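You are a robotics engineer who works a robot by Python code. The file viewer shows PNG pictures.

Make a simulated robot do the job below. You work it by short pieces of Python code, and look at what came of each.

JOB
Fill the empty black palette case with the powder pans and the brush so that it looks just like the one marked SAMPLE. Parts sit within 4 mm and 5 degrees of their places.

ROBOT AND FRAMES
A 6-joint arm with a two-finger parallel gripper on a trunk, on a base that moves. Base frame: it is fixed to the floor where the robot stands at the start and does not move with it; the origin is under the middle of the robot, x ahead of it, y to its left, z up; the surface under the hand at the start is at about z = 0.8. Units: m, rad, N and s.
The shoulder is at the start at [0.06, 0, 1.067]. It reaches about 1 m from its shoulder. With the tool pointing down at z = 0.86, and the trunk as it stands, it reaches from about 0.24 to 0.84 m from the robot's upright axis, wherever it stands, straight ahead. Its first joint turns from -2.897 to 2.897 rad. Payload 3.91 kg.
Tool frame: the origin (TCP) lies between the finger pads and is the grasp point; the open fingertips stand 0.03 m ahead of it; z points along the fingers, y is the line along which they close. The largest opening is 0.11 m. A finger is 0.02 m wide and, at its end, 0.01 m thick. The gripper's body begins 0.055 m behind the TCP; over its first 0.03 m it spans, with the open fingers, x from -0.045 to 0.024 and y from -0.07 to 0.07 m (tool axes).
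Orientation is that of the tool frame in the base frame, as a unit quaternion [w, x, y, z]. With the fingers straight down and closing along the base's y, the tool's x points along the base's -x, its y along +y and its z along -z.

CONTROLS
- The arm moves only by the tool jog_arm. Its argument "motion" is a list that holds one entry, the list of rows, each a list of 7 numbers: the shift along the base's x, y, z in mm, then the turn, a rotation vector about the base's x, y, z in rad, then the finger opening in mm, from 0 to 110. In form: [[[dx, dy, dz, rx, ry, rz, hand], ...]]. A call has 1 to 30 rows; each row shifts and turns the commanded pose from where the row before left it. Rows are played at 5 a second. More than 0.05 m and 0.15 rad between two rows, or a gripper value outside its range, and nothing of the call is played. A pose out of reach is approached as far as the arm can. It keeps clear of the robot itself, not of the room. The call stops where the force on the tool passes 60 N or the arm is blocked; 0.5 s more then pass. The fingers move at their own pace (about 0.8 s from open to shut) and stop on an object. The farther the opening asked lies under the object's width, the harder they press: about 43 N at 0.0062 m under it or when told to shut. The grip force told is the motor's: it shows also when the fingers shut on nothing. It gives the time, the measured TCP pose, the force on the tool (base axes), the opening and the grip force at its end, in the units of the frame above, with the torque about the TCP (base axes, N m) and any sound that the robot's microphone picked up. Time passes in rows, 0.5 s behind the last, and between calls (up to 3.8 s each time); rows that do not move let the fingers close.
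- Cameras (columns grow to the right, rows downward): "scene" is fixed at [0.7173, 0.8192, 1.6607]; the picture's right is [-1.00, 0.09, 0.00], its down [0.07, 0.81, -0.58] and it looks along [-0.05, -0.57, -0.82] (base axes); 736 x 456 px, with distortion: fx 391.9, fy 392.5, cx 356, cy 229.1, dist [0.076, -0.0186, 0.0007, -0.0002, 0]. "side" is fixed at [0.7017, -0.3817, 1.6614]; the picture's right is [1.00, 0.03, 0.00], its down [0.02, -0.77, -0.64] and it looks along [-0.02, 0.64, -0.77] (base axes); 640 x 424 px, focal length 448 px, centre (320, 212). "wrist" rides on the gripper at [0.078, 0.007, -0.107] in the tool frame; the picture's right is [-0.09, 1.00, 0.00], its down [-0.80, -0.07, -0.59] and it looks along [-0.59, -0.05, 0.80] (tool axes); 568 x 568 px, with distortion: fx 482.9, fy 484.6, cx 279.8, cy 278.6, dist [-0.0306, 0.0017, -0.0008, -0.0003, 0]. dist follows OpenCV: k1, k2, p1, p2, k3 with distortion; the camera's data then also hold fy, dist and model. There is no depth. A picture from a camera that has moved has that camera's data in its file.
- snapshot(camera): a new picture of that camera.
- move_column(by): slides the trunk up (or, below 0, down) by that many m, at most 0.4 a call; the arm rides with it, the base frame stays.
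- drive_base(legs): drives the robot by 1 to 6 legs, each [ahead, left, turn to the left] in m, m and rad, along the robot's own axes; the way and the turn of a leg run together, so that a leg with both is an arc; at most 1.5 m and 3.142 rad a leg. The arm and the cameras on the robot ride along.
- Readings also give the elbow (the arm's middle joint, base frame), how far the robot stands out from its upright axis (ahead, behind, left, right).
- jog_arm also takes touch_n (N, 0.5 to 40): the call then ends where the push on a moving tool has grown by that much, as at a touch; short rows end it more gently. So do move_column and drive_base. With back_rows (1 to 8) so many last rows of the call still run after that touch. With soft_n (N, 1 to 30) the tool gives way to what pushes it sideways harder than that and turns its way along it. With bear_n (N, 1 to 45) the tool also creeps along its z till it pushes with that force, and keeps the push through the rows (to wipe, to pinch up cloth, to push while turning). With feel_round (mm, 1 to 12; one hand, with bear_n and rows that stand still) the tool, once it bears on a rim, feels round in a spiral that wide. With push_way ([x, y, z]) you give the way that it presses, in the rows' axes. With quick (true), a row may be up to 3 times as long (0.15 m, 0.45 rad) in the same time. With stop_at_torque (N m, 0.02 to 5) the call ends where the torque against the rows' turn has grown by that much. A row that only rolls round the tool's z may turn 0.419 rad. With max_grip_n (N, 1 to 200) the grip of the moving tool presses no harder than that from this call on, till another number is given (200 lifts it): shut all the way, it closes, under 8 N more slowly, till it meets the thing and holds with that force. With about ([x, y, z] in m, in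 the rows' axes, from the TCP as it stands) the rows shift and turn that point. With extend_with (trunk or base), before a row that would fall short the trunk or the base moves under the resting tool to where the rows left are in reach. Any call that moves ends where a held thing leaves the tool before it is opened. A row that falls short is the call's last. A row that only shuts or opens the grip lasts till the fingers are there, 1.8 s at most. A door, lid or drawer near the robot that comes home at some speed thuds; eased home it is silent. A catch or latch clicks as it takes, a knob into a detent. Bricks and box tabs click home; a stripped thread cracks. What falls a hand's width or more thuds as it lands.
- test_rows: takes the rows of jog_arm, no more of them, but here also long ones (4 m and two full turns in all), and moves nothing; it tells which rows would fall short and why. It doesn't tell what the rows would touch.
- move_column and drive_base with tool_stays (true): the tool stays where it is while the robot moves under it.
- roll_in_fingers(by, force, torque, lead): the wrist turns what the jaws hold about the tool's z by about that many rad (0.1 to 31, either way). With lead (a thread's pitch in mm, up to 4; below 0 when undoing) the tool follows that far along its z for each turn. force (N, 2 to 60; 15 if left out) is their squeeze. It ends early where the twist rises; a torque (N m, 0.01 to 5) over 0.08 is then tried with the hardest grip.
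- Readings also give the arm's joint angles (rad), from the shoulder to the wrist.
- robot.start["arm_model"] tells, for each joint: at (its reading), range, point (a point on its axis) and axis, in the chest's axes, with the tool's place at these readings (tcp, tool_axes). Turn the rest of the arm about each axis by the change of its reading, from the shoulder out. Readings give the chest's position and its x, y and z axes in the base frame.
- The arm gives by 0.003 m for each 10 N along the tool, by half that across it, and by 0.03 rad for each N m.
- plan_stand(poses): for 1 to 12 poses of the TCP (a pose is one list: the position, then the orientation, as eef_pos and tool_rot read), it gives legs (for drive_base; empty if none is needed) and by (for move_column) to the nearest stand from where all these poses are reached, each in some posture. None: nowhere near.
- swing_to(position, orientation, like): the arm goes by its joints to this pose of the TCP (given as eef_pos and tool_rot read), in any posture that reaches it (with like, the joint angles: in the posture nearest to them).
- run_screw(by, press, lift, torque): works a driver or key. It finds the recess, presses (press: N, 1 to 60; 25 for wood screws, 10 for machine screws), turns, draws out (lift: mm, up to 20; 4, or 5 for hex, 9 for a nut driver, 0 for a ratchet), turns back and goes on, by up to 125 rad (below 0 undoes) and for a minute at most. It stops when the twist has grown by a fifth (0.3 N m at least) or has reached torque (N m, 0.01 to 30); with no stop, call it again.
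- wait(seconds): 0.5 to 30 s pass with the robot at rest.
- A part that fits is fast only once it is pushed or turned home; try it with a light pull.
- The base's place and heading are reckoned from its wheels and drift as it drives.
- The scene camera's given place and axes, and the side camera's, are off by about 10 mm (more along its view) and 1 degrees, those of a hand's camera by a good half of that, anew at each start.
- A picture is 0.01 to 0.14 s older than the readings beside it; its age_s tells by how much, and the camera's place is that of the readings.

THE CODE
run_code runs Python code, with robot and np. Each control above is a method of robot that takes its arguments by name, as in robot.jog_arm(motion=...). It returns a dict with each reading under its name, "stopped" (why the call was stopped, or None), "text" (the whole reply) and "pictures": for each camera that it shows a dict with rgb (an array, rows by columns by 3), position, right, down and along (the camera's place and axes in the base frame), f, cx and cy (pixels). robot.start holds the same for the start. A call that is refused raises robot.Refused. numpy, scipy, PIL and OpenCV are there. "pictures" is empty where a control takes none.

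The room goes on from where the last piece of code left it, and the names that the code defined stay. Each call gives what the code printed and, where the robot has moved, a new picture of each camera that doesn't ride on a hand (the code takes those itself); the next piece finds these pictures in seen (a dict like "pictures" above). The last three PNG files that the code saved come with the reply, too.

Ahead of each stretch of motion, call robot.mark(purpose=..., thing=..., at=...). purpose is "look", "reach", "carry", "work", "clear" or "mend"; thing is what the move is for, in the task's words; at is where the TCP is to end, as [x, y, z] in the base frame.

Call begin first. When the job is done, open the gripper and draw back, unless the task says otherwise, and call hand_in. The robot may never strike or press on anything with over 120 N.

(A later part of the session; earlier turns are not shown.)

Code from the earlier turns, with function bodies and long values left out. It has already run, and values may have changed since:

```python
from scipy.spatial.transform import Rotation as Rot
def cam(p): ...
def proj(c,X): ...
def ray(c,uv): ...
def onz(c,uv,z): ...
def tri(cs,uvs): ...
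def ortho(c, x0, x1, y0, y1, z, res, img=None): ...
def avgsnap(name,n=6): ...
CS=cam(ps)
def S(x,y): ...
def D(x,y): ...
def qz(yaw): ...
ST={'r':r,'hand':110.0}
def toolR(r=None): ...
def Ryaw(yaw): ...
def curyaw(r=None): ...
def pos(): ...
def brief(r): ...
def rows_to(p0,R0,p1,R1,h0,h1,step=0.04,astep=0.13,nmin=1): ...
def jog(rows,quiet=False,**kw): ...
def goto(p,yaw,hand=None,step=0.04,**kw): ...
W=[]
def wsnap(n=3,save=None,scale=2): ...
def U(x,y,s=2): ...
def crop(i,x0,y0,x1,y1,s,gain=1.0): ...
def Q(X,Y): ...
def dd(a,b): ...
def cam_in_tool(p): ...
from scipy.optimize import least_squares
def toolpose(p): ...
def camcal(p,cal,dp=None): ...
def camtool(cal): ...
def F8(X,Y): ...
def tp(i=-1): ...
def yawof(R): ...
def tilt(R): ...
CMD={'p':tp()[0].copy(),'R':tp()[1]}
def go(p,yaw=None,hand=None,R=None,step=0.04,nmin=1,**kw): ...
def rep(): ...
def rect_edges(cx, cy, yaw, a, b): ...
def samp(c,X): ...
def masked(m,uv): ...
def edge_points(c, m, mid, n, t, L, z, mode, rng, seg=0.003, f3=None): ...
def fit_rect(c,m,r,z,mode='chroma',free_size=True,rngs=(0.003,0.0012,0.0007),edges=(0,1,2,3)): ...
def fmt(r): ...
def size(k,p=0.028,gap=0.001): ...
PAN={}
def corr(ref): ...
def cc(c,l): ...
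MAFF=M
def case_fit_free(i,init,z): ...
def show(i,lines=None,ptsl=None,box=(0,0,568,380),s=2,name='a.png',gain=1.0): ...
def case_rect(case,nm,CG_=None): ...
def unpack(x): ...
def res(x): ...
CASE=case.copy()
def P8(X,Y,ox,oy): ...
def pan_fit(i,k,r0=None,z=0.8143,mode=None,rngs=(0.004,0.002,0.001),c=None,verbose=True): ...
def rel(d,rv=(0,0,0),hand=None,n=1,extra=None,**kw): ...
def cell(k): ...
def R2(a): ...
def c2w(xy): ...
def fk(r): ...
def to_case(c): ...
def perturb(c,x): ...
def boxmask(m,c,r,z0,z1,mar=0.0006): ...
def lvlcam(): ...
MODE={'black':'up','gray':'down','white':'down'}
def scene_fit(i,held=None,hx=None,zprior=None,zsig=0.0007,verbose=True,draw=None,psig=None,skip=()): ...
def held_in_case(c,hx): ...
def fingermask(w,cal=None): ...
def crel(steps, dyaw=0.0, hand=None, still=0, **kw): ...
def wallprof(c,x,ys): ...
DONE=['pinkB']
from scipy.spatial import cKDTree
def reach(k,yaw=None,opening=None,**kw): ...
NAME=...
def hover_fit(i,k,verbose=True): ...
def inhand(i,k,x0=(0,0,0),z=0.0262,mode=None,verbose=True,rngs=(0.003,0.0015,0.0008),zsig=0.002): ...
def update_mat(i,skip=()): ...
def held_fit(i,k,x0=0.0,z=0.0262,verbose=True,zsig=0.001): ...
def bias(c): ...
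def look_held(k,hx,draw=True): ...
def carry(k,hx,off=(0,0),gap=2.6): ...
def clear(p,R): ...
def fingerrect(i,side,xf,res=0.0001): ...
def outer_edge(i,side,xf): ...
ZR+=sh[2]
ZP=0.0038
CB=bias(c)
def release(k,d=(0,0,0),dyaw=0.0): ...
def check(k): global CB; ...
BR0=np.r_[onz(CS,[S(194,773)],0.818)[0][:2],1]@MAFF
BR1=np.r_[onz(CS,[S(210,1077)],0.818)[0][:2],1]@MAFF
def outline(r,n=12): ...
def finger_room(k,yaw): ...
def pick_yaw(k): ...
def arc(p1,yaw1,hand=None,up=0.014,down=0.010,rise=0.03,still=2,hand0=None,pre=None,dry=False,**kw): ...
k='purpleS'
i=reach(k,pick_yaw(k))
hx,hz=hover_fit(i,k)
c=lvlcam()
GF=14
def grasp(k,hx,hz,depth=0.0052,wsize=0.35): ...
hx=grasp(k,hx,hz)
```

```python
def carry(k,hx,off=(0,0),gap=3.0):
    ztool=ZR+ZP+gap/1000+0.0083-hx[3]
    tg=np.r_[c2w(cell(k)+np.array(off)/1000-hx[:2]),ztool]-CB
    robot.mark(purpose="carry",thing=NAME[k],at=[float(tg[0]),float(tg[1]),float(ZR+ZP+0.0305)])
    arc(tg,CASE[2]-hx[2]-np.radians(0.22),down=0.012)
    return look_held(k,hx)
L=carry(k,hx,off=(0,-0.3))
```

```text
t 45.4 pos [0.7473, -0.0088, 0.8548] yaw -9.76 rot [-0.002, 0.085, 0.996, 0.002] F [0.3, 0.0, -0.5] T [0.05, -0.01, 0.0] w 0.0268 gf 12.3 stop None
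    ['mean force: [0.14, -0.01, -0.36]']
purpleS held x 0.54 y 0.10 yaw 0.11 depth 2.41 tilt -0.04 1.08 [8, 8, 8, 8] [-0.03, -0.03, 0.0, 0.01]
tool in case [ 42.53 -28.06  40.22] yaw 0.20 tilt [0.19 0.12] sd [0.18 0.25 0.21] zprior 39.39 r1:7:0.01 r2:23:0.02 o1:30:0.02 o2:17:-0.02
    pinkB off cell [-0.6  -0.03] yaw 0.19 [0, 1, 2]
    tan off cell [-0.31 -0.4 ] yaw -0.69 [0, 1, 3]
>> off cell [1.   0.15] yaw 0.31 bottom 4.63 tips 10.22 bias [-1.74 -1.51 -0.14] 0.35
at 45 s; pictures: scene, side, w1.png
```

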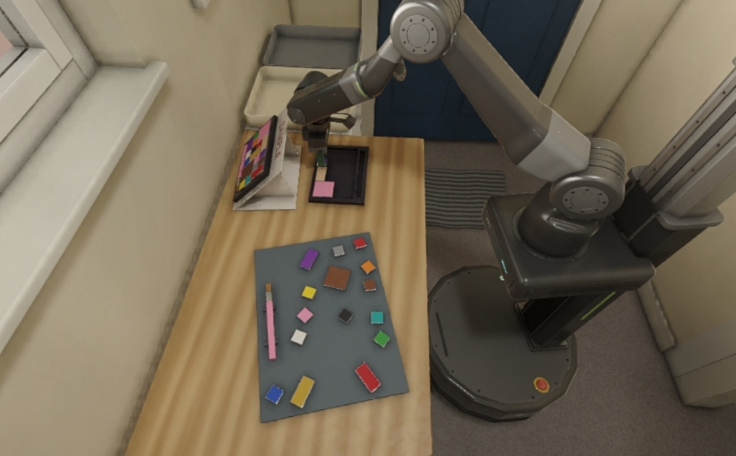

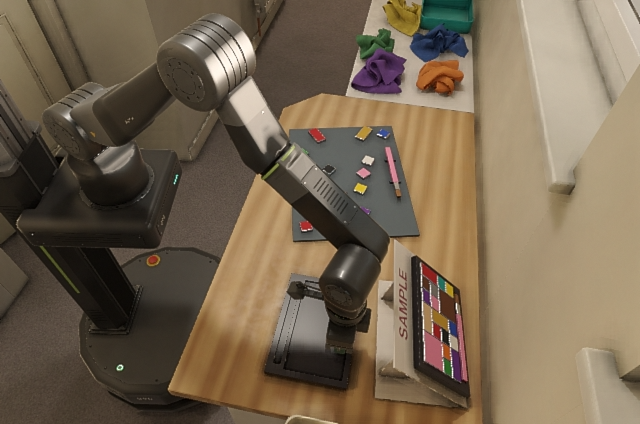

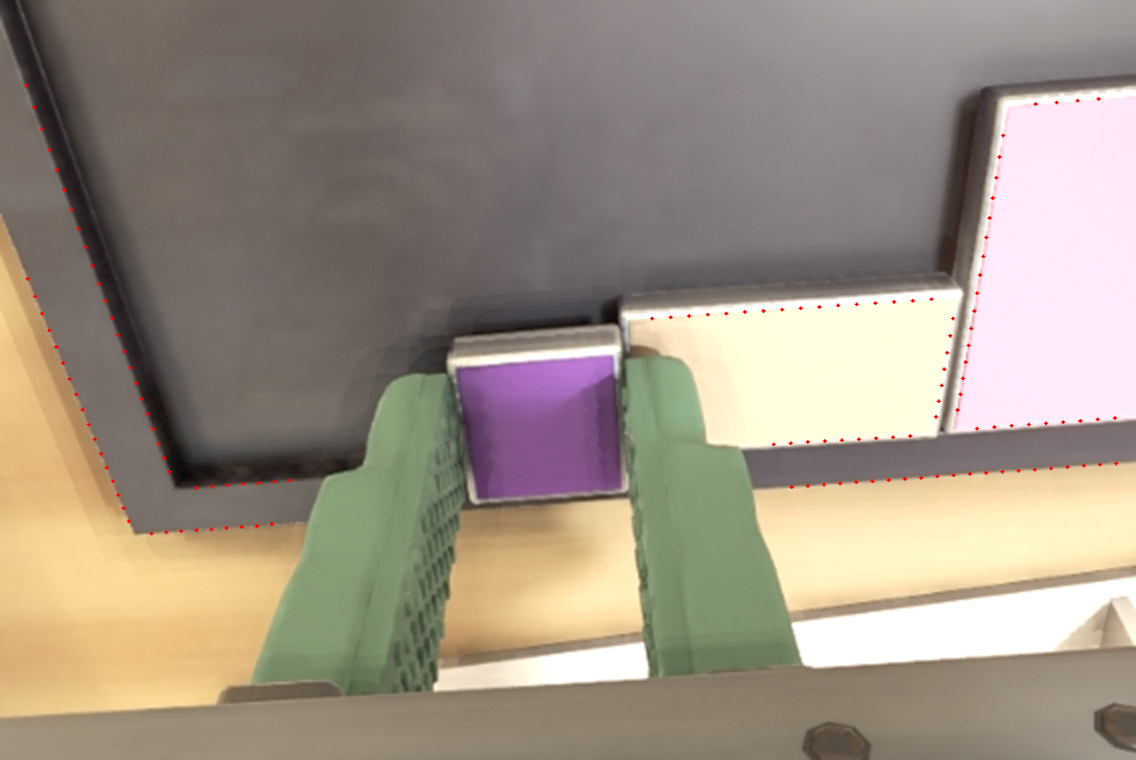

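```python
def lower(k,L,dx,dy,tips=None,dyaw=None):
    tips=ZP*1e3+0.6 if tips is None else tips; dz=tips-L['tips']
    crel([(dx,dy,dz*0.2),(0,0,dz*0.4),(0,0,dz*0.28),(0,0,dz*0.12)],dyaw=-L['yaw'] if dyaw is None else dyaw,still=2,touch_n=3.5)
    return look_held(k,L['hx'])
L=lower(k,L,-0.3,-0.45)
```

```text
t 46.9 pos [0.7479, -0.009, 0.849] yaw -10.33 rot [-0.002, 0.09, 0.996, 0.003] F [0.3, -0.4, -0.3] T [0.01, 0.02, 0.0] w 0.0268 gf 12.4 stop None
    ['mean force: [-0.08, -0.22, -0.13]']
purpleS held x 0.59 y 0.10 yaw 0.11 depth 2.32 tilt -0.03 1.00 [8, 8, 8, 8] [-0.03, -0.03, 0.0, 0.03]
tool in case [ 42.   -29.13  34.23] yaw -0.29 tilt [0.28 0.26] sd [0.17 0.23 0.22] zprior 33.60 r1:6:0.02 r2:21:0.06 o1:35:0.00 o2:16:-0.07
    pinkB off cell [-0.57 -0.15] yaw 0.20 [0, 1, 2]
    tan off cell [-0.3  -0.29] yaw -0.68 [0, 1, 3]
>> off cell [ 0.43 -0.87] yaw -0.19 bottom -1.45 tips 4.23 bias [-2.08 -2.08 -0.31] 0.17
at 47 s; pictures: scene, side, w1.png
```

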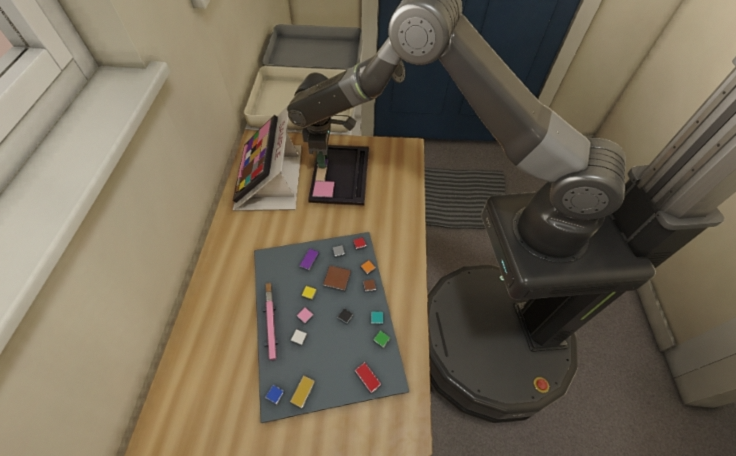

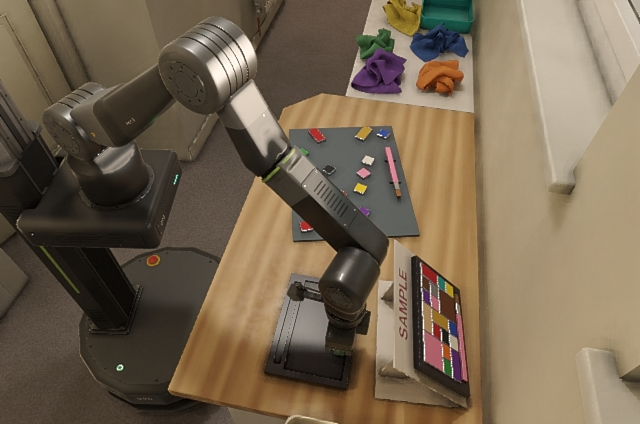

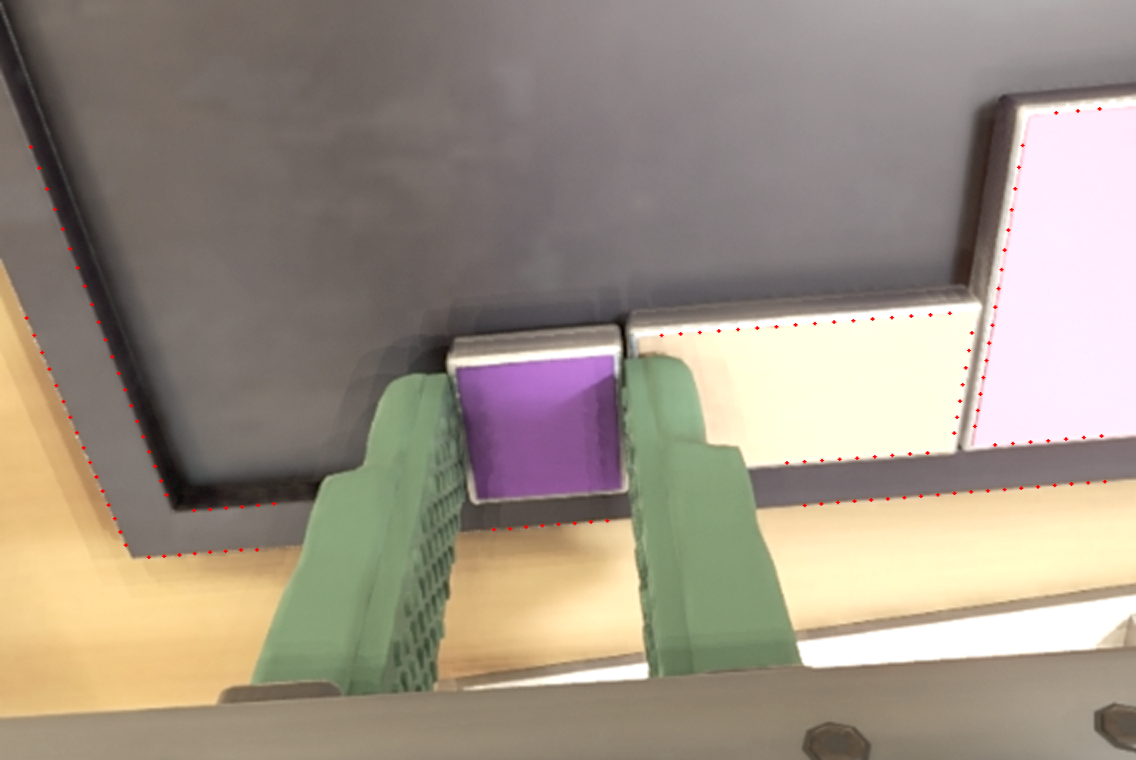

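```python
c=release(k,(0.15,0.8,0.1))
```

```text
t 48.0 pos [0.7464, -0.0082, 0.8488] yaw -10.33 rot [-0.003, 0.09, 0.996, 0.003] F [1.0, 0.0, -0.1] T [0.01, -0.01, 0.01] w 0.033 gf 0.0 stop None
    ['mean force: [0.26, -0.3, -0.02]']
tool in case [ 41.51 -27.87  34.25] yaw -0.34 tilt [0.25 0.25] sd [0.18 0.3  0.27] zprior 33.58 r1:5:0.02 r2:21:0.05 o1:36:0.02 o2:15:-0.01
    pinkB off cell [-0.61  0.11] yaw 0.18 [0, 1, 2]
    tan off cell [-0.38  0.14] yaw -0.47 [0, 1, 3]
    purpleS off cell [ 0.1  -0.24] yaw -0.40 [0, 1, 2, 3]
bias [-2.63 -1.51 -0.38]
at 48 s; pictures: scene, side, w1.png
```

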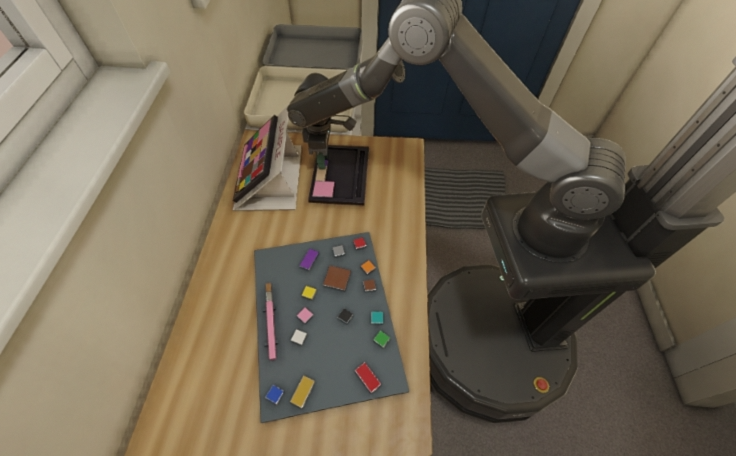

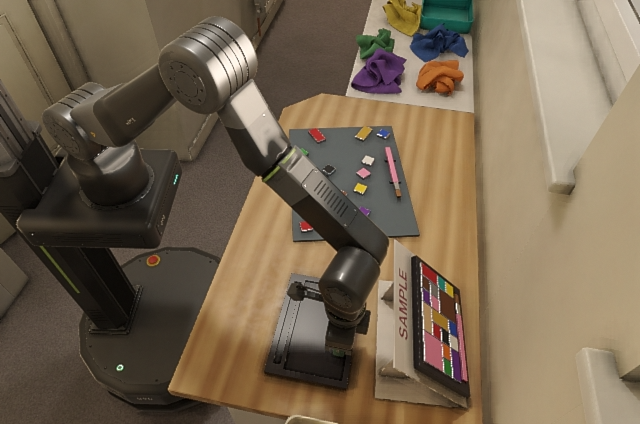

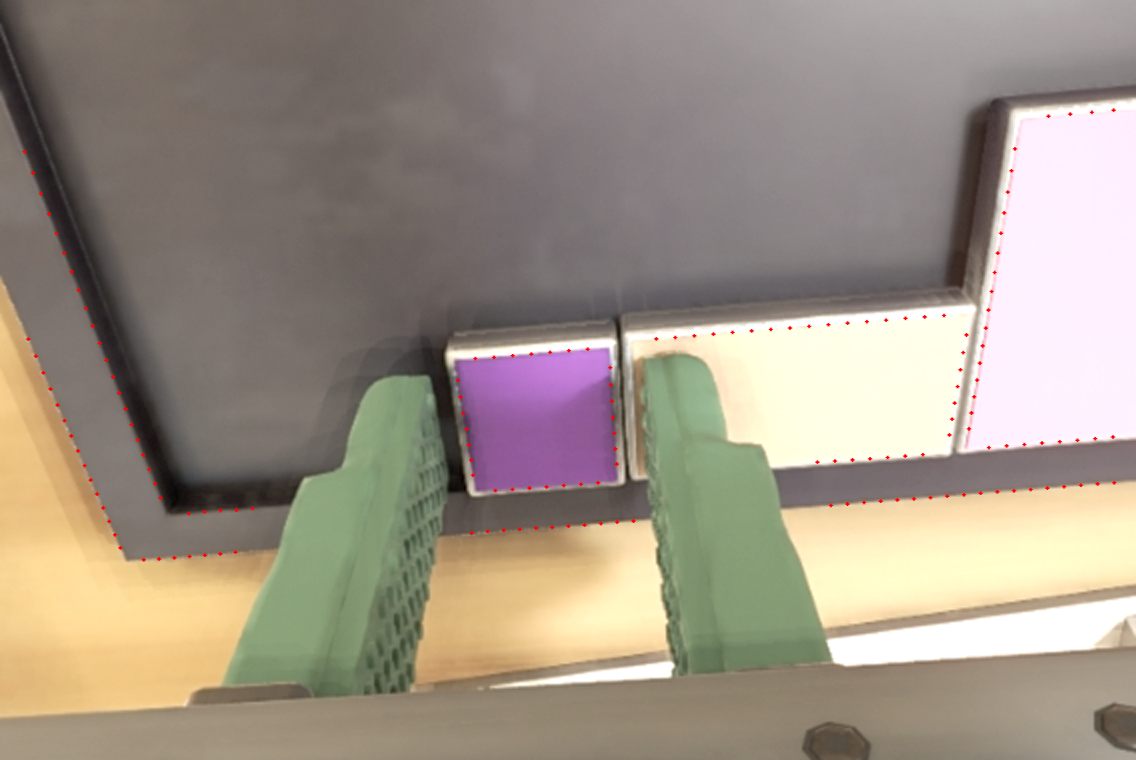

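```python
k='green'; i=reach(k,pick_yaw(k)); hx,hz=hover_fit(i,k); update_mat(i,skip=[k])
```

```text
green [(np.float64(-43.1), np.float64(8.1)), (np.float64(46.9), np.float64(9.7))]
t 52.7 pos [0.6429, 0.531, 0.8561] yaw -42.92 rot [-0.001, 0.366, 0.931, 0.001] F [0.2, 0.4, -0.1] T [0.0, 0.01, -0.01] w 0.0356 gf 0.1 stop None
    ['mean force: [0.24, 0.03, -0.01]']
tool [0.6428 0.5323 0.8558] yaw -42.99 tilt [ 0.18 -0.06] | minus cmd [-2.16 -1.13 -2.53] [ 0.18 -0.06  0.14] | eef-tool [ 0.05 -1.32  0.33]
green in hand x 1.84 y 0.32 yaw -0.26 depth -10.37 tilt -0.23 0.15 [7, 7, 7, 7] res 0.027 | flat x 0.0012 y 0.0004 yaw -0.20 a 24.90 b 24.83
height over the pan: by size 40.07, by pose 38.96
  mat redL [-0.2 -0.6] -0.8
at 53 s; pictures: scene, side, w1.png
```

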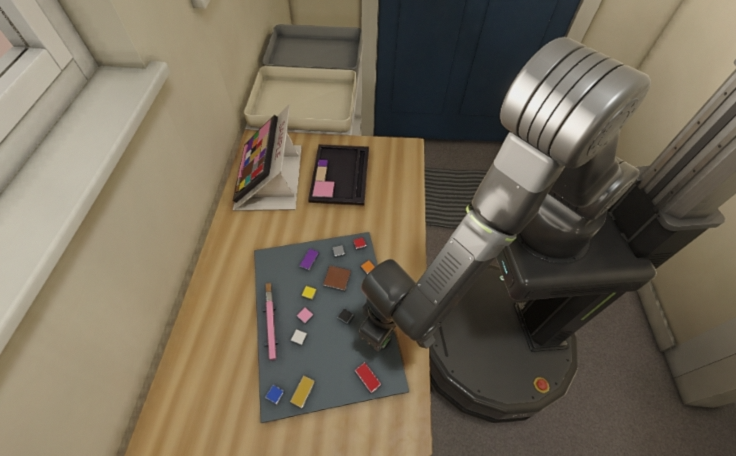

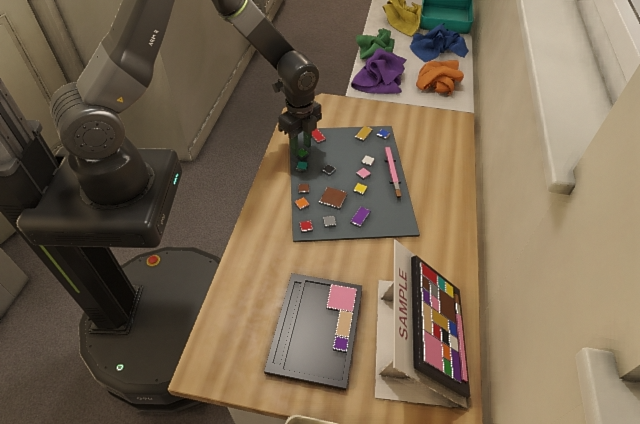

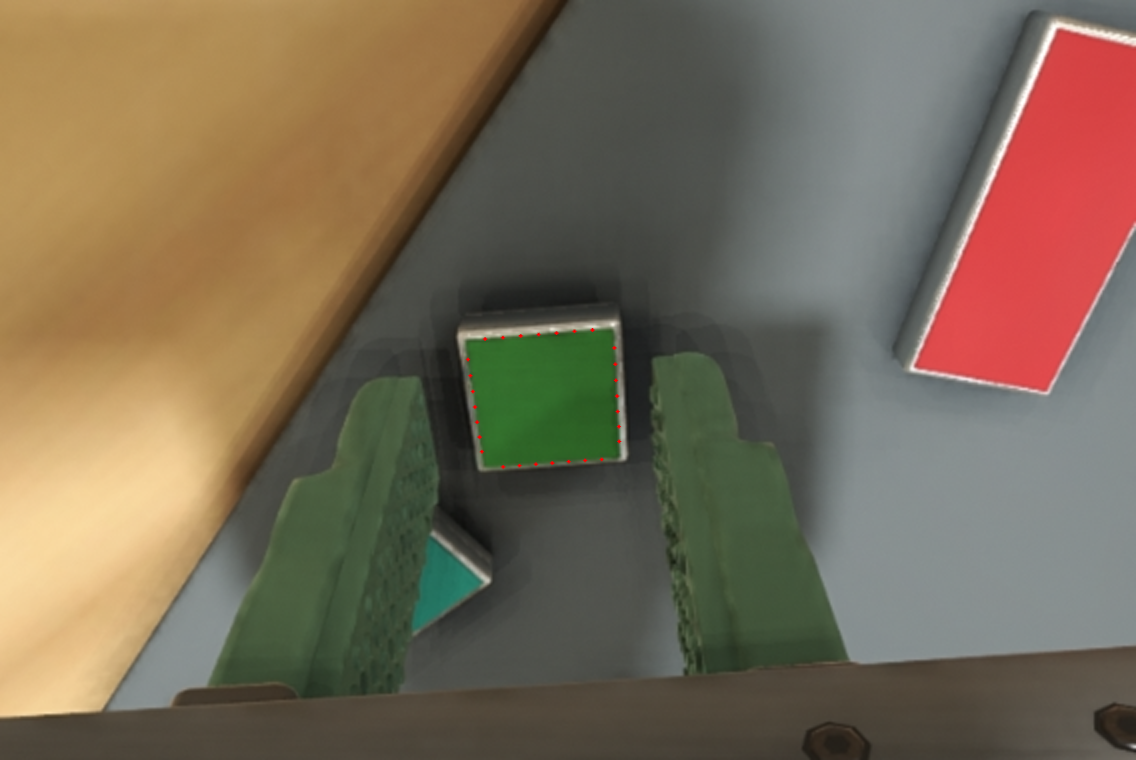

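```python
def ins_of(k): return 0 if MODE.get(k)=='down' else (0.002 if k in('pinkB','tan','pinkS') else 0.00215)
def inhand(i,k,x0=(0,0,0),z=0.0262,mode=None,verbose=True,rngs=(0.003,0.0015,0.0008),zsig=0.002):
    c=lvlcam(); c['rgb']=W[i]['rgb']
    a,b=size(k); mode=mode or MODE.get(k,'chroma'); ins=ins_of(k)
    m=fingermask(max(W[i]['w'],b+0.0003))
    r_,EP,e=fit_rect(c,m,[*x0,a-ins,b-ins],-z-(0 if ins else 0.0003),mode,rngs=rngs)
    def f(x):
        Rm=Rot.from_rotvec([x[4],x[5],x[2]]).as_matrix(); o=np.array([x[0],x[1],x[3]]); cc_=dict(c); cc_['t']=Rm.T@(c['t']-o); cc_['R']=c['R']@Rm
        E=rect_edges(0,0,0,a-ins,b-ins)
        return np.concatenate([((onz(cc_,EP[j],-0.0003 if (j==0 or not ins) else 0)[:,:2]-E[j][0])@E[j][1])/0.0001 for j in range(4) if len(EP[j])]+[x[4:6]/0.005,[(x[3]+z)/zsig],(x[:2]-r_[:2])/0.01])
    s=least_squares(f,[r_[0],r_[1],r_[2],-z,0,0],x_scale=[1e-3,1e-3,.02,1e-3,.02,.02],loss='soft_l1'); x=s.x
    dep=(0.03+x[3]-0.0003)
    if verbose: print(k,'under hand x %.2f y %.2f yaw %.2f depth %.2f'%(x[0]*1e3,x[1]*1e3,np.degrees(x[2]),dep*1e3),[len(a) for a in EP],'res %.3f'%(np.median(np.abs(s.fun))*.1),'| flat',fmt(r_))
    return x,dep,EP
def held_fit(i,k,x0=0.0,z=0.0262,verbose=True,zsig=0.001):
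    c=lvlcam(); c['rgb']=W[i]['rgb']; a,b=size(k); mode=MODE.get(k,'chroma'); ins=ins_of(k)
    x=np.array([x0,0.0,-0.001,-z,0,0])
    for rx,ry in [(0.003,0.0007),(0.001,0.0005),(0.0005,0.0005)]:
        def loc(x):
            Rm=Rot.from_rotvec([x[4],x[5],x[2]]).as_matrix(); o=np.array([x[0],x[1],x[3]]); d=dict(c); d['t']=Rm.T@(c['t']-o); d['R']=c['R']@Rm; return d
        E=rect_edges(0,0,0,a-ins,b-ins); zz=[-0.0003 if (j==0 or not ins) else 0 for j in range(4)]
        EP=[edge_points(loc(x),None,*E[j],zz[j],mode,rx if j<2 else ry,seg=0.0025) for j in range(4)]
        def f(x):
            d=loc(x)
            return np.concatenate([((onz(d,EP[j],zz[j])[:,:2]-E[j][0])@E[j][1])/(0.00015 if j<2 else 0.0001) for j in range(4) if len(EP[j])]+[x[4:6]/0.007,[(x[3]+z)/zsig,x[1]/0.0003,(x[0]-x0)/0.01]])
        s=least_squares(f,x,x_scale=[1e-3,1e-3,.02,1e-3,.02,.02],loss='soft_l1'); x=s.x
    d=loc(x); rs=[round(float(np.median((onz(d,EP[j],zz[j])[:,:2]-E[j][0])@E[j][1])*1e3),2) if len(EP[j]) else None for j in range(4)]
    if verbose: print(k,'held x %.2f y %.2f yaw %.2f depth %.2f tilt %.2f %.2f'%(x[0]*1e3,x[1]*1e3,np.degrees(x[2]),(0.0297+x[3])*1e3,*np.degrees(x[4:6])),[len(a) for a in EP],rs)
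    return x,EP
COFF=np.array([-0.0016,-0.0013,-0.0014])
hx,hz=hover_fit(i,k)
hx=grasp(k,hx,hz,depth=0.0055,wsize=0.5)
robot.mark(purpose="carry",thing=NAME[k],at=[*map(float,c2w(cell(k))),float(ZR+ZP+0.0305)])
jog([[0,0,5,0,0,0,0],[0,0,9,0,0,0,0]]); CMD['p']=CMD['p']+[0,0,0.014]
i=wsnap(); hx,_=held_fit(i,k,hx[0],-hx[3])
```

```text
green under hand x 1.38 y 0.38 yaw -0.24 depth -9.49 [7, 7, 7, 7] res 0.026 | flat x 0.0011 y 0.0004 yaw -0.20 a 24.86 b 24.80
height over the pan: by size 39.19, by pose 38.76
t 54.7 pos [0.6446, 0.5309, 0.8424] yaw -43.33 rot [-0.004, 0.369, 0.929, 0.001] F [-0.5, -0.7, 0.2] T [0.03, 0.0, -0.03] w 0.0269 gf 11.8 stop None
    ['mean force: [-0.07, 0.06, 0.16]']
tool [0.645  0.5304 0.8413] yaw -43.35 tilt [0.25 0.26] | minus cmd [-1.24 -2.46 -2.22] [0.25 0.26 0.02] | eef-tool [-0.36  0.49  1.1 ]
green held x 0.50 y -0.07 yaw 0.12 depth 4.23 tilt -0.04 -0.77 [8, 8, 8, 5] [0.03, 0.03, -0.02, -0.06]
t 55.6 pos [0.6451, 0.5309, 0.8549] yaw -43.33 rot [-0.004, 0.369, 0.929, 0.001] F [0.1, -0.2, 0.3] T [-0.01, -0.03, -0.01] w 0.0268 gf 10.9 stop None
green held x 0.48 y -0.09 yaw 0.17 depth 4.25 tilt -0.06 -0.81 [8, 8, 8, 8] [0.03, 0.03, -0.02, -0.02]
at 56 s; pictures: scene, side, w1.png
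```

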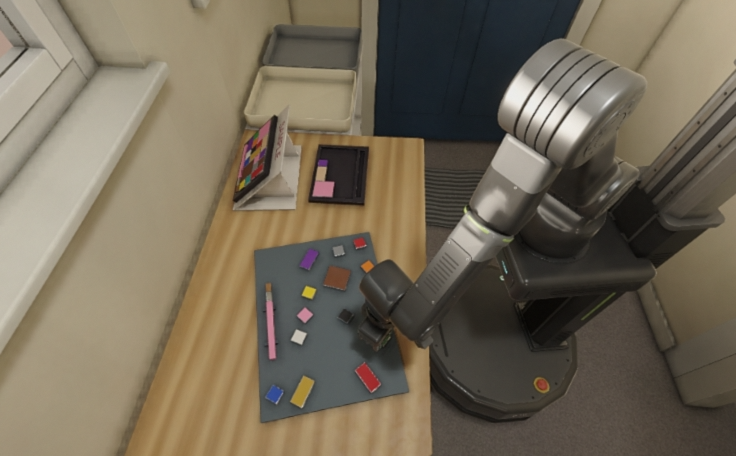

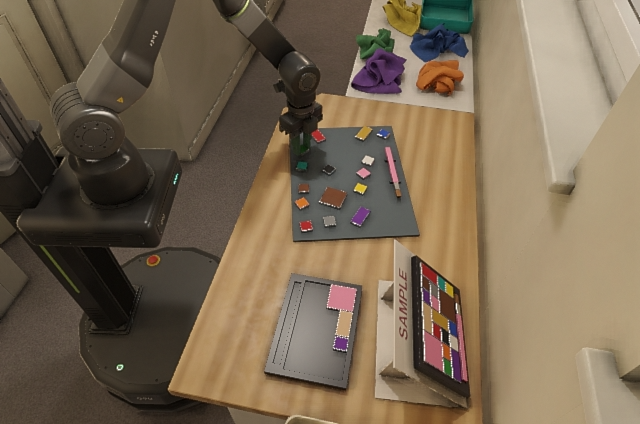

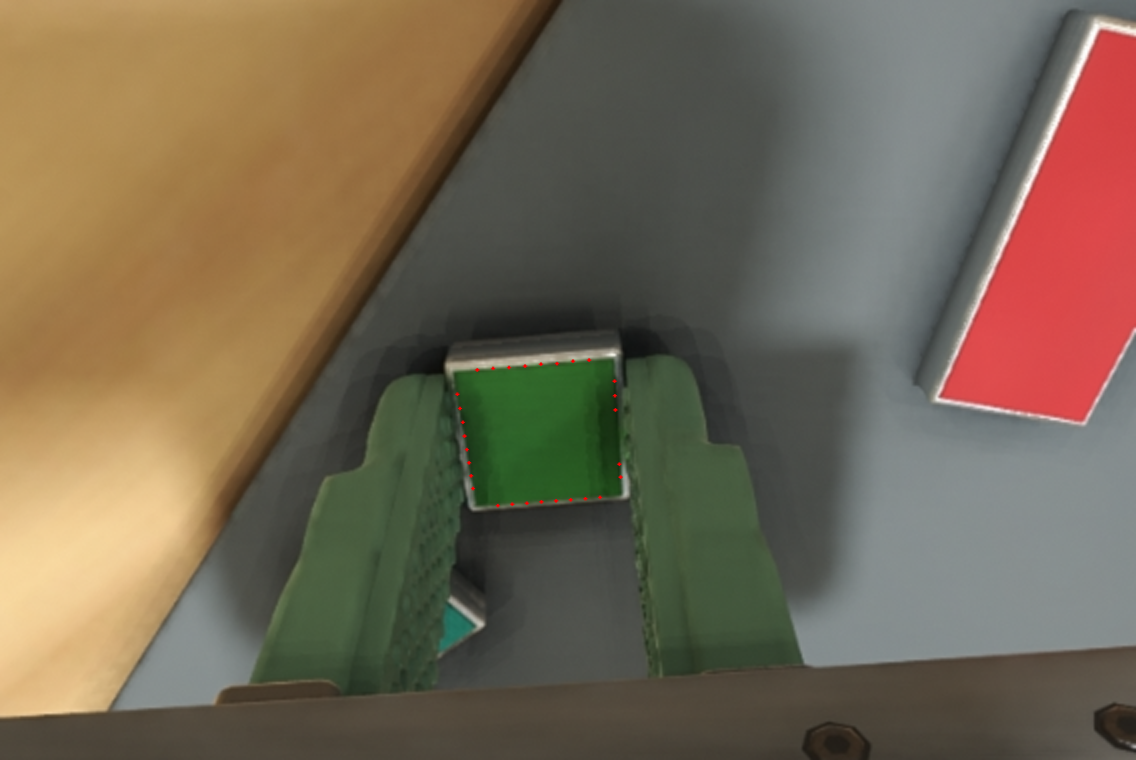

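```python
def carry(k,hx,off=(0,0),gap=3.0,**kw):
    ztool=ZR+ZP+gap/1000+0.0083-hx[3]
    tg=np.r_[c2w(cell(k)+np.array(off)/1000-hx[:2]),ztool]-CB
    robot.mark(purpose="carry",thing=NAME[k],at=[float(tg[0]),float(tg[1]),float(ZR+ZP+0.0305)])
    arc(tg,CASE[2]-hx[2]-np.radians(0.22),down=0.012,**kw)
    return look_held(k,hx)
L=carry(k,hx,off=(-0.9,-0.2),up=0,gap=2.5)
```

```text
t 59.5 pos [0.7104, 0.1124, 0.855] yaw -10.21 rot [0.0, 0.089, 0.996, 0.003] F [0.0, 0.4, 0.3] T [-0.02, -0.03, 0.02] w 0.0268 gf 10.9 stop None
    ['mean force: [-0.1, 0.14, -0.1]']
green held x 0.75 y -0.07 yaw 0.05 depth 4.11 tilt -0.03 -1.90 [8, 8, 8, 8] [0.04, 0.03, -0.02, -0.02]
tool in case [-14.22  84.24  39.54] yaw -0.32 tilt [0.13 0.16] sd [0.17 0.18 0.43] zprior 39.72 r0:29:-0.11 r3:9:-0.24 o3:16:0.16 s1:18:-0.01
    tan off cell [-0.43  0.05] yaw -0.61 [0, 2]
    purpleS off cell [ 0.14 -0.33] yaw -0.24 [0, 3]
>> off cell [0.44 0.24] yaw -0.27 bottom 5.65 tips 9.54 bias [-1.31 -1.44 -1.01] 0.07
at 60 s; pictures: scene, side, w1.png
```

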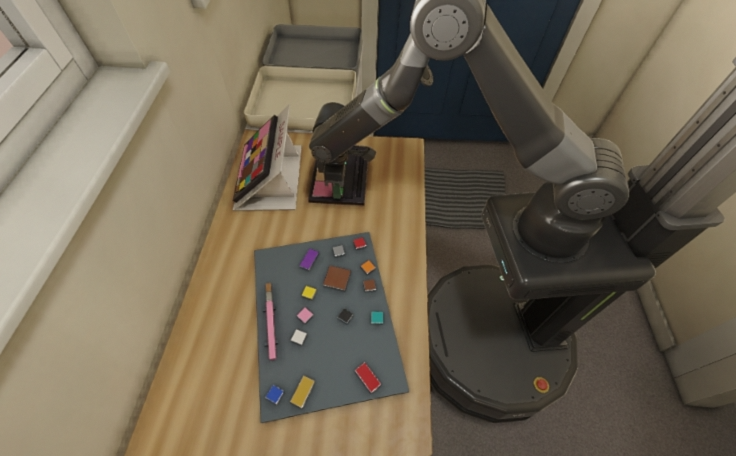

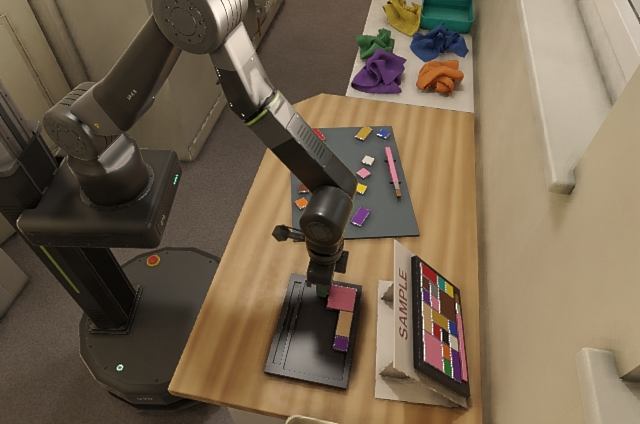

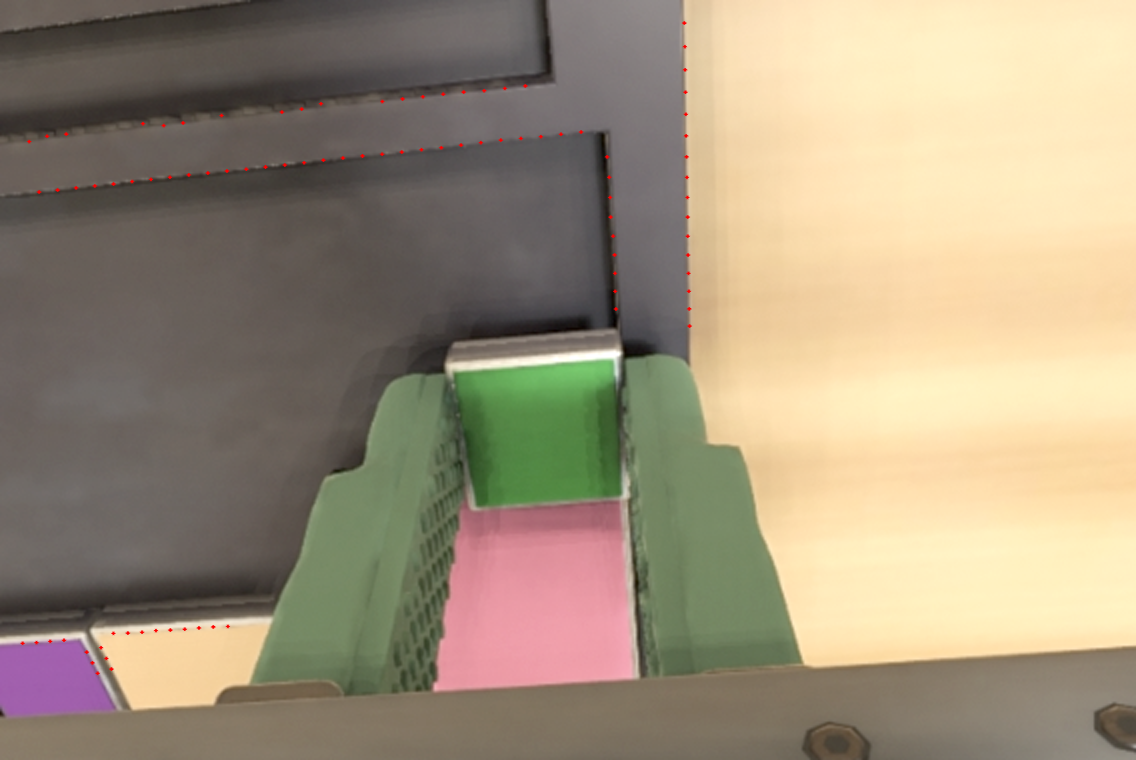

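```python
L=lower(k,L,-0.5,-0.2)
```

```text
t 60.9 pos [0.7103, 0.1129, 0.8485] yaw -9.87 rot [-0.001, 0.086, 0.996, 0.002] F [0.2, -0.2, 0.4] T [0.03, 0.0, 0.01] w 0.0268 gf 11.2 stop None
    ['mean force: [0.51, -0.5, 0.22]']
green held x 0.77 y -0.06 yaw 0.20 depth 4.05 tilt 0.08 -1.71 [8, 8, 8, 8] [0.05, 0.03, -0.02, -0.01]
tool in case [-14.89  84.45  34.47] yaw 0.12 tilt [0.2  0.26] sd [0.16 0.17 0.45] zprior 33.69 r0:29:-0.04 r3:8:-0.23 o3:15:0.15 s0:4:-0.08 s1:20:-0.03
    pinkB off cell [-0.6  -0.06] yaw 0.16 [3]
    tan off cell [-0.4  -0.12] yaw -0.71 [0, 2]
    purpleS off cell [ 0.13 -0.24] yaw -0.31 [0]
>> off cell [-0.26  0.51] yaw 0.32 bottom 0.52 tips 4.47 bias [-1.41 -1.01 -0.94] 0.23
at 61 s; pictures: scene, side, w1.png
```

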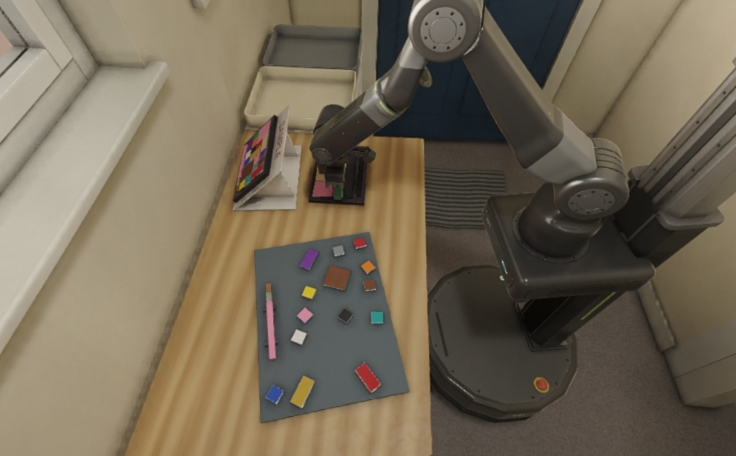

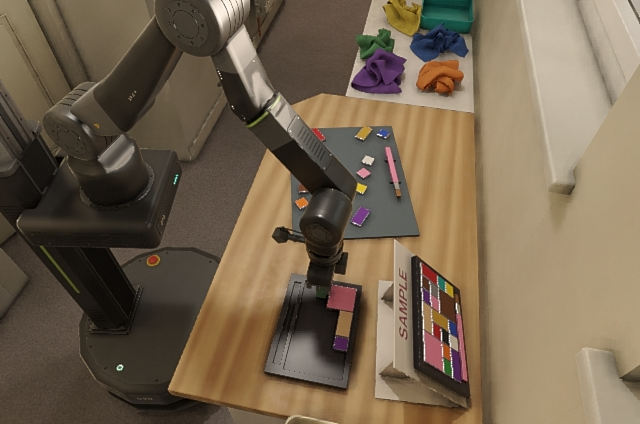

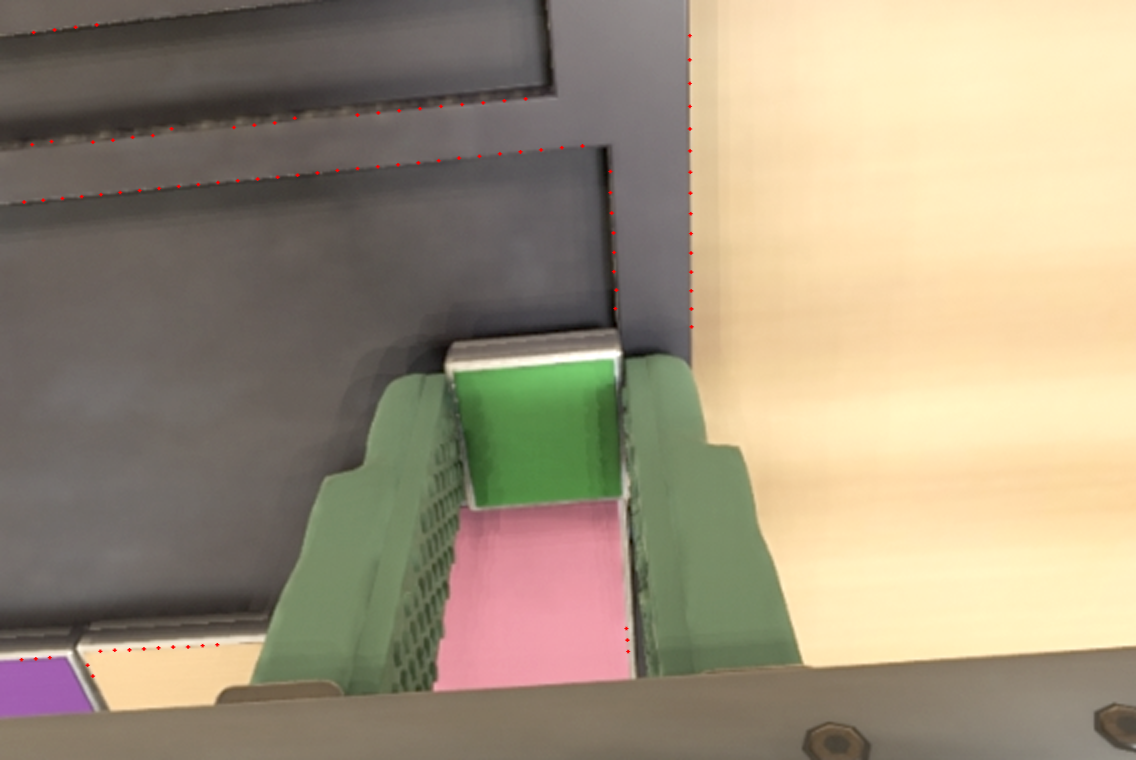

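```python
crel([(0.35,-0.45,0),(0,0,-1.5),(0,0,-1.4)],dyaw=-0.003,still=2,touch_n=3.5)
L=look_held(k,L['hx'])
if abs(L['off'][1])<0.6 and not ST['r']['stopped']: c=release(k)
```

```text
t 62.1 pos [0.7105, 0.1112, 0.8468] yaw -9.87 rot [-0.001, 0.086, 0.996, 0.002] F [-0.3, 0.1, -0.6] T [-0.01, -0.01, 0.01] w 0.0268 gf 11.3 stop None
    ['mean force: [0.16, 0.66, 0.6]']
green held x 0.78 y -0.06 yaw 0.19 depth 4.05 tilt -0.02 -1.59 [8, 8, 8, 8] [0.05, 0.06, -0.01, -0.02]
tool in case [-15.3   83.97  32.  ] yaw 0.11 tilt [0.16 0.21] sd [0.16 0.2  0.51] zprior 31.42 r0:28:-0.04 r3:7:-0.36 o3:15:0.17 s0:6:-0.10 s1:25:-0.07
    tan off cell [-0.4  -0.16] yaw -0.80 [0]
    purpleS off cell [ 0.11 -0.24] yaw -0.22 [0]
>> off cell [-0.64 -0.  ] yaw 0.29 bottom -1.95 tips 2.00 bias [-2.17 -0.91 -0.52] 0.40
t 62.9 pos [0.7083, 0.1106, 0.8471] yaw -10.33 rot [-0.003, 0.09, 0.996, 0.003] F [0.1, -0.6, -0.1] T [0.06, 0.0, 0.01] w 0.0332 gf 0.0 stop None
    ['mean force: [-0.23, 0.25, -0.16]']
tool in case [-15.45  83.34  32.78] yaw -0.36 tilt [0.28 0.45] sd [0.14 0.18 0.39] zprior 31.54 r0:29:-0.05 r3:8:-0.37 o3:15:0.21 s0:8:-0.02 s1:25:-0.07
    pinkB off cell [-0.18 -0.08] yaw 0.13 [0, 3]
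    tan off cell [-0.26 -0.16] yaw -0.55 [0]
    purpleS off cell [ 0.25 -0.24] yaw -0.51 [0]
    green off cell [-1.45 -0.61] yaw -0.39 [0, 1, 2, 3]
bias [-2.42 -1.51  0.27]
at 63 s; pictures: scene, side, w1.png
```

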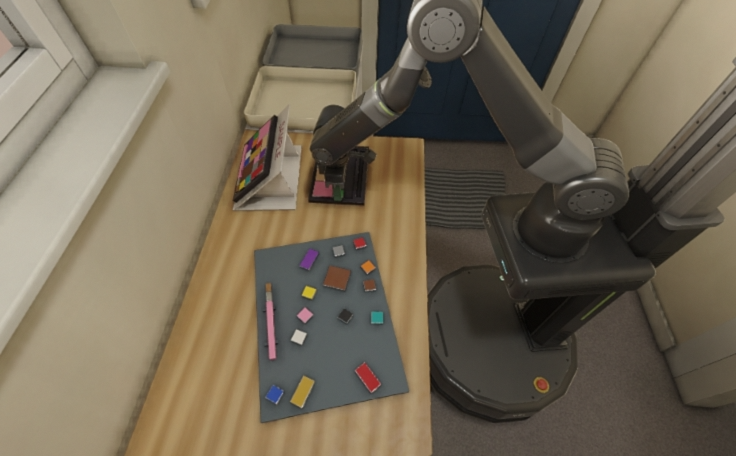

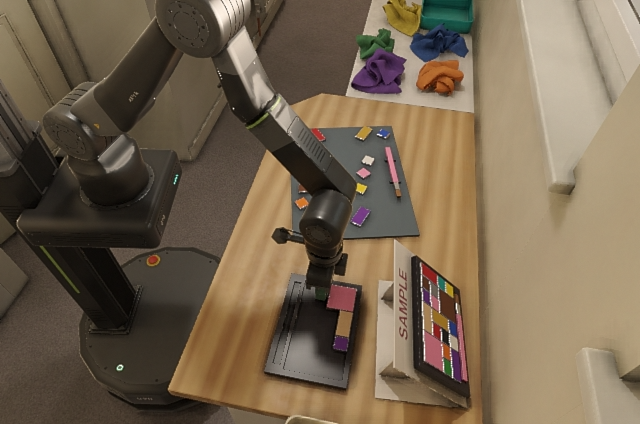

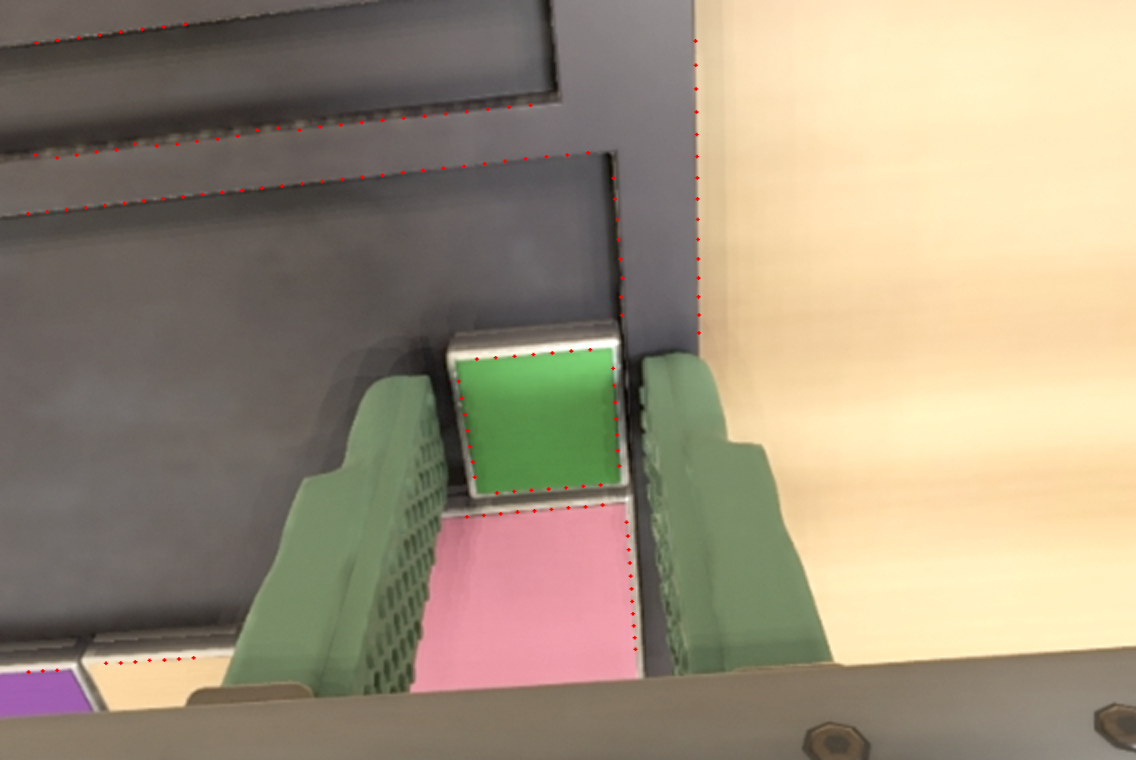

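```python
def held_fit(i,k,x0=0.0,z=0.0262,verbose=True,zsig=0.0015,xsig=0.00015):
    c=lvlcam(); c['rgb']=W[i]['rgb']; a,b=size(k); mode=MODE.get(k,'chroma'); ins=ins_of(k)
    x=np.array([x0,0.0,-0.001,-z,0,0,ins])
    for rx,ry in [(0.0025,0.0007),(0.001,0.0005),(0.0005,0.0005)]:
        def loc(x):
            Rm=Rot.from_rotvec([x[4],x[5],x[2]]).as_matrix(); o=np.array([x[0],x[1],x[3]]); d=dict(c); d['t']=Rm.T@(c['t']-o); d['R']=c['R']@Rm; return d
        E=rect_edges(0,0,0,a-ins,b-ins); zz=[-0.0003 if (j==0 or not ins) else 0 for j in range(4)]
        EP=[edge_points(loc(x),None,*E[j],zz[j],mode,rx if j<2 else ry,seg=0.0025) for j in range(4)]
        def f(x):
            d=loc(x); E=rect_edges(0,0,0,a-x[6],b-x[6])
            return np.concatenate([((onz(d,EP[j],zz[j])[:,:2]-E[j][0])@E[j][1])/(0.00015 if j<2 else 0.0002) for j in range(4) if len(EP[j])]+[x[4:6]/0.005,[(x[3]+z)/zsig,x[1]/0.0002,(x[0]-x0)/xsig,(x[6]-ins)/0.00015]])
        s=least_squares(f,x,x_scale=[1e-3,1e-3,.02,1e-3,.02,.02,1e-3],loss='soft_l1',f_scale=2); x=s.x
    if verbose: print(k,'held x %.2f y %.2f yaw %.2f depth %.2f tilt %.2f %.2f inset %.2f'%(x[0]*1e3,x[1]*1e3,np.degrees(x[2]),(0.0297+x[3])*1e3,*np.degrees(x[4:6]),x[6]*1e3),[len(a) for a in EP])
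    return x,EP
def grasp(k,hx,hz,depth=0.0052,wsize=0.5):
    h=(1-wsize)*hz-wsize*hx[3]; yw=yawof(CMD['R'])
    ct=lvlcam()['t']; xy=ct[:2]+(hx[:2]-ct[:2])*(ct[2]+h)/(ct[2]-hx[3])
    d=R2(yw)@xy*1000; dz=-(h-(0.03-depth-0.0003))*1000; H=ST['hand']
    rows=[[d[0],d[1],dz*0.45,0,0,hx[2],H],[0,0,dz*0.35,0,0,0,H],[0,0,dz*0.2,0,0,0,H],[0,0,0,0,0,0,H],[0,0,0,0,0,0,0]]
    jog(rows,max_grip_n=GF); CMD['p']=CMD['p']+np.r_[d,dz]/1000; CMD['R']=Rot.from_euler('z',hx[2])*CMD['R']
    i=wsnap(); rep(); x,EP=held_fit(i,k,z=0.0297-depth,zsig=0.0004,xsig=0.0008); show(i,ptsl=EP,name='w2.png')
    assert abs(ST['r']['grip_width']-size(k)[1])<0.001
    return x
def carry(k,hx,off=(0,0),gap=2.5,**kw):
    ztool=ZR+ZP+gap/1000+0.0083-hx[3]
    tg=np.r_[c2w(cell(k)+np.array(off)/1000-hx[:2]),ztool]-CB
    robot.mark(purpose="carry",thing=NAME[k],at=[float(tg[0]),float(tg[1]),float(ZR+ZP+0.0305)])
    CMD['p']=CMD['p']+[0,0,0.005]
    try: arc(tg,CASE[2]-hx[2]-np.radians(0.22),down=0.012,pre=[[0,0,5,0,0,0,0]],up=0.009,**kw)
    except RuntimeError as e:
        if 'stopped' not in str(e): CMD['p']=CMD['p']-[0,0,0.005]
        raise
    return look_held(k,hx)
def pick_yaw(k):
    a,b=size(k); st=np.pi/2 if abs(a-b)<0.01 else np.pi
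    o=[(PAN[k][2]+j*st) for j in range(-2,3)]; o=sorted([y for y in o if abs(y-CASE[2])<np.radians(100)],key=lambda y:abs(y-CASE[2]))
    print(k,[(round(float(np.degrees(y)),1),round(float(finger_room(k,y)*1e3),1)) for y in o])
    return [y for y in o if finger_room(k,y)>0.0065][0]
CB=np.array([-0.0019,-0.0013,-0.0005])
k='orange'; i=reach(k,pick_yaw(k)); hx,hz=hover_fit(i,k); update_mat(i,skip=[k])
```

```text
orange [(32.2, 5.8), (-57.8, 12.2)]
t 66.4 pos [0.6543, 0.3518, 0.8583] yaw -57.74 rot [0.0, 0.483, 0.876, -0.001] F [0.0, 0.3, -0.1] T [0.01, -0.04, -0.02] w 0.0359 gf 0.0 stop None
    ['mean force: [0.39, 0.05, 0.09]']
tool [0.6545 0.3515 0.857 ] yaw -57.71 tilt [-0.03  0.02] | minus cmd [-1.35 -1.04 -1.89] [-0.03  0.02  0.06] | eef-tool [-0.22  0.3   1.29]
orange under hand x -1.28 y -0.23 yaw -0.14 depth -10.03 [7, 7, 7, 7] res 0.016 | flat x -0.0012 y -0.0003 yaw -0.13 a 24.99 b 24.94
height over the pan: by size 39.73, by pose 40.10
  mat brownS [-0.8  1.2] -0.3
  mat brownB [-1.1  1.4] 0.2
at 66 s; pictures: scene, side, w1.png
```

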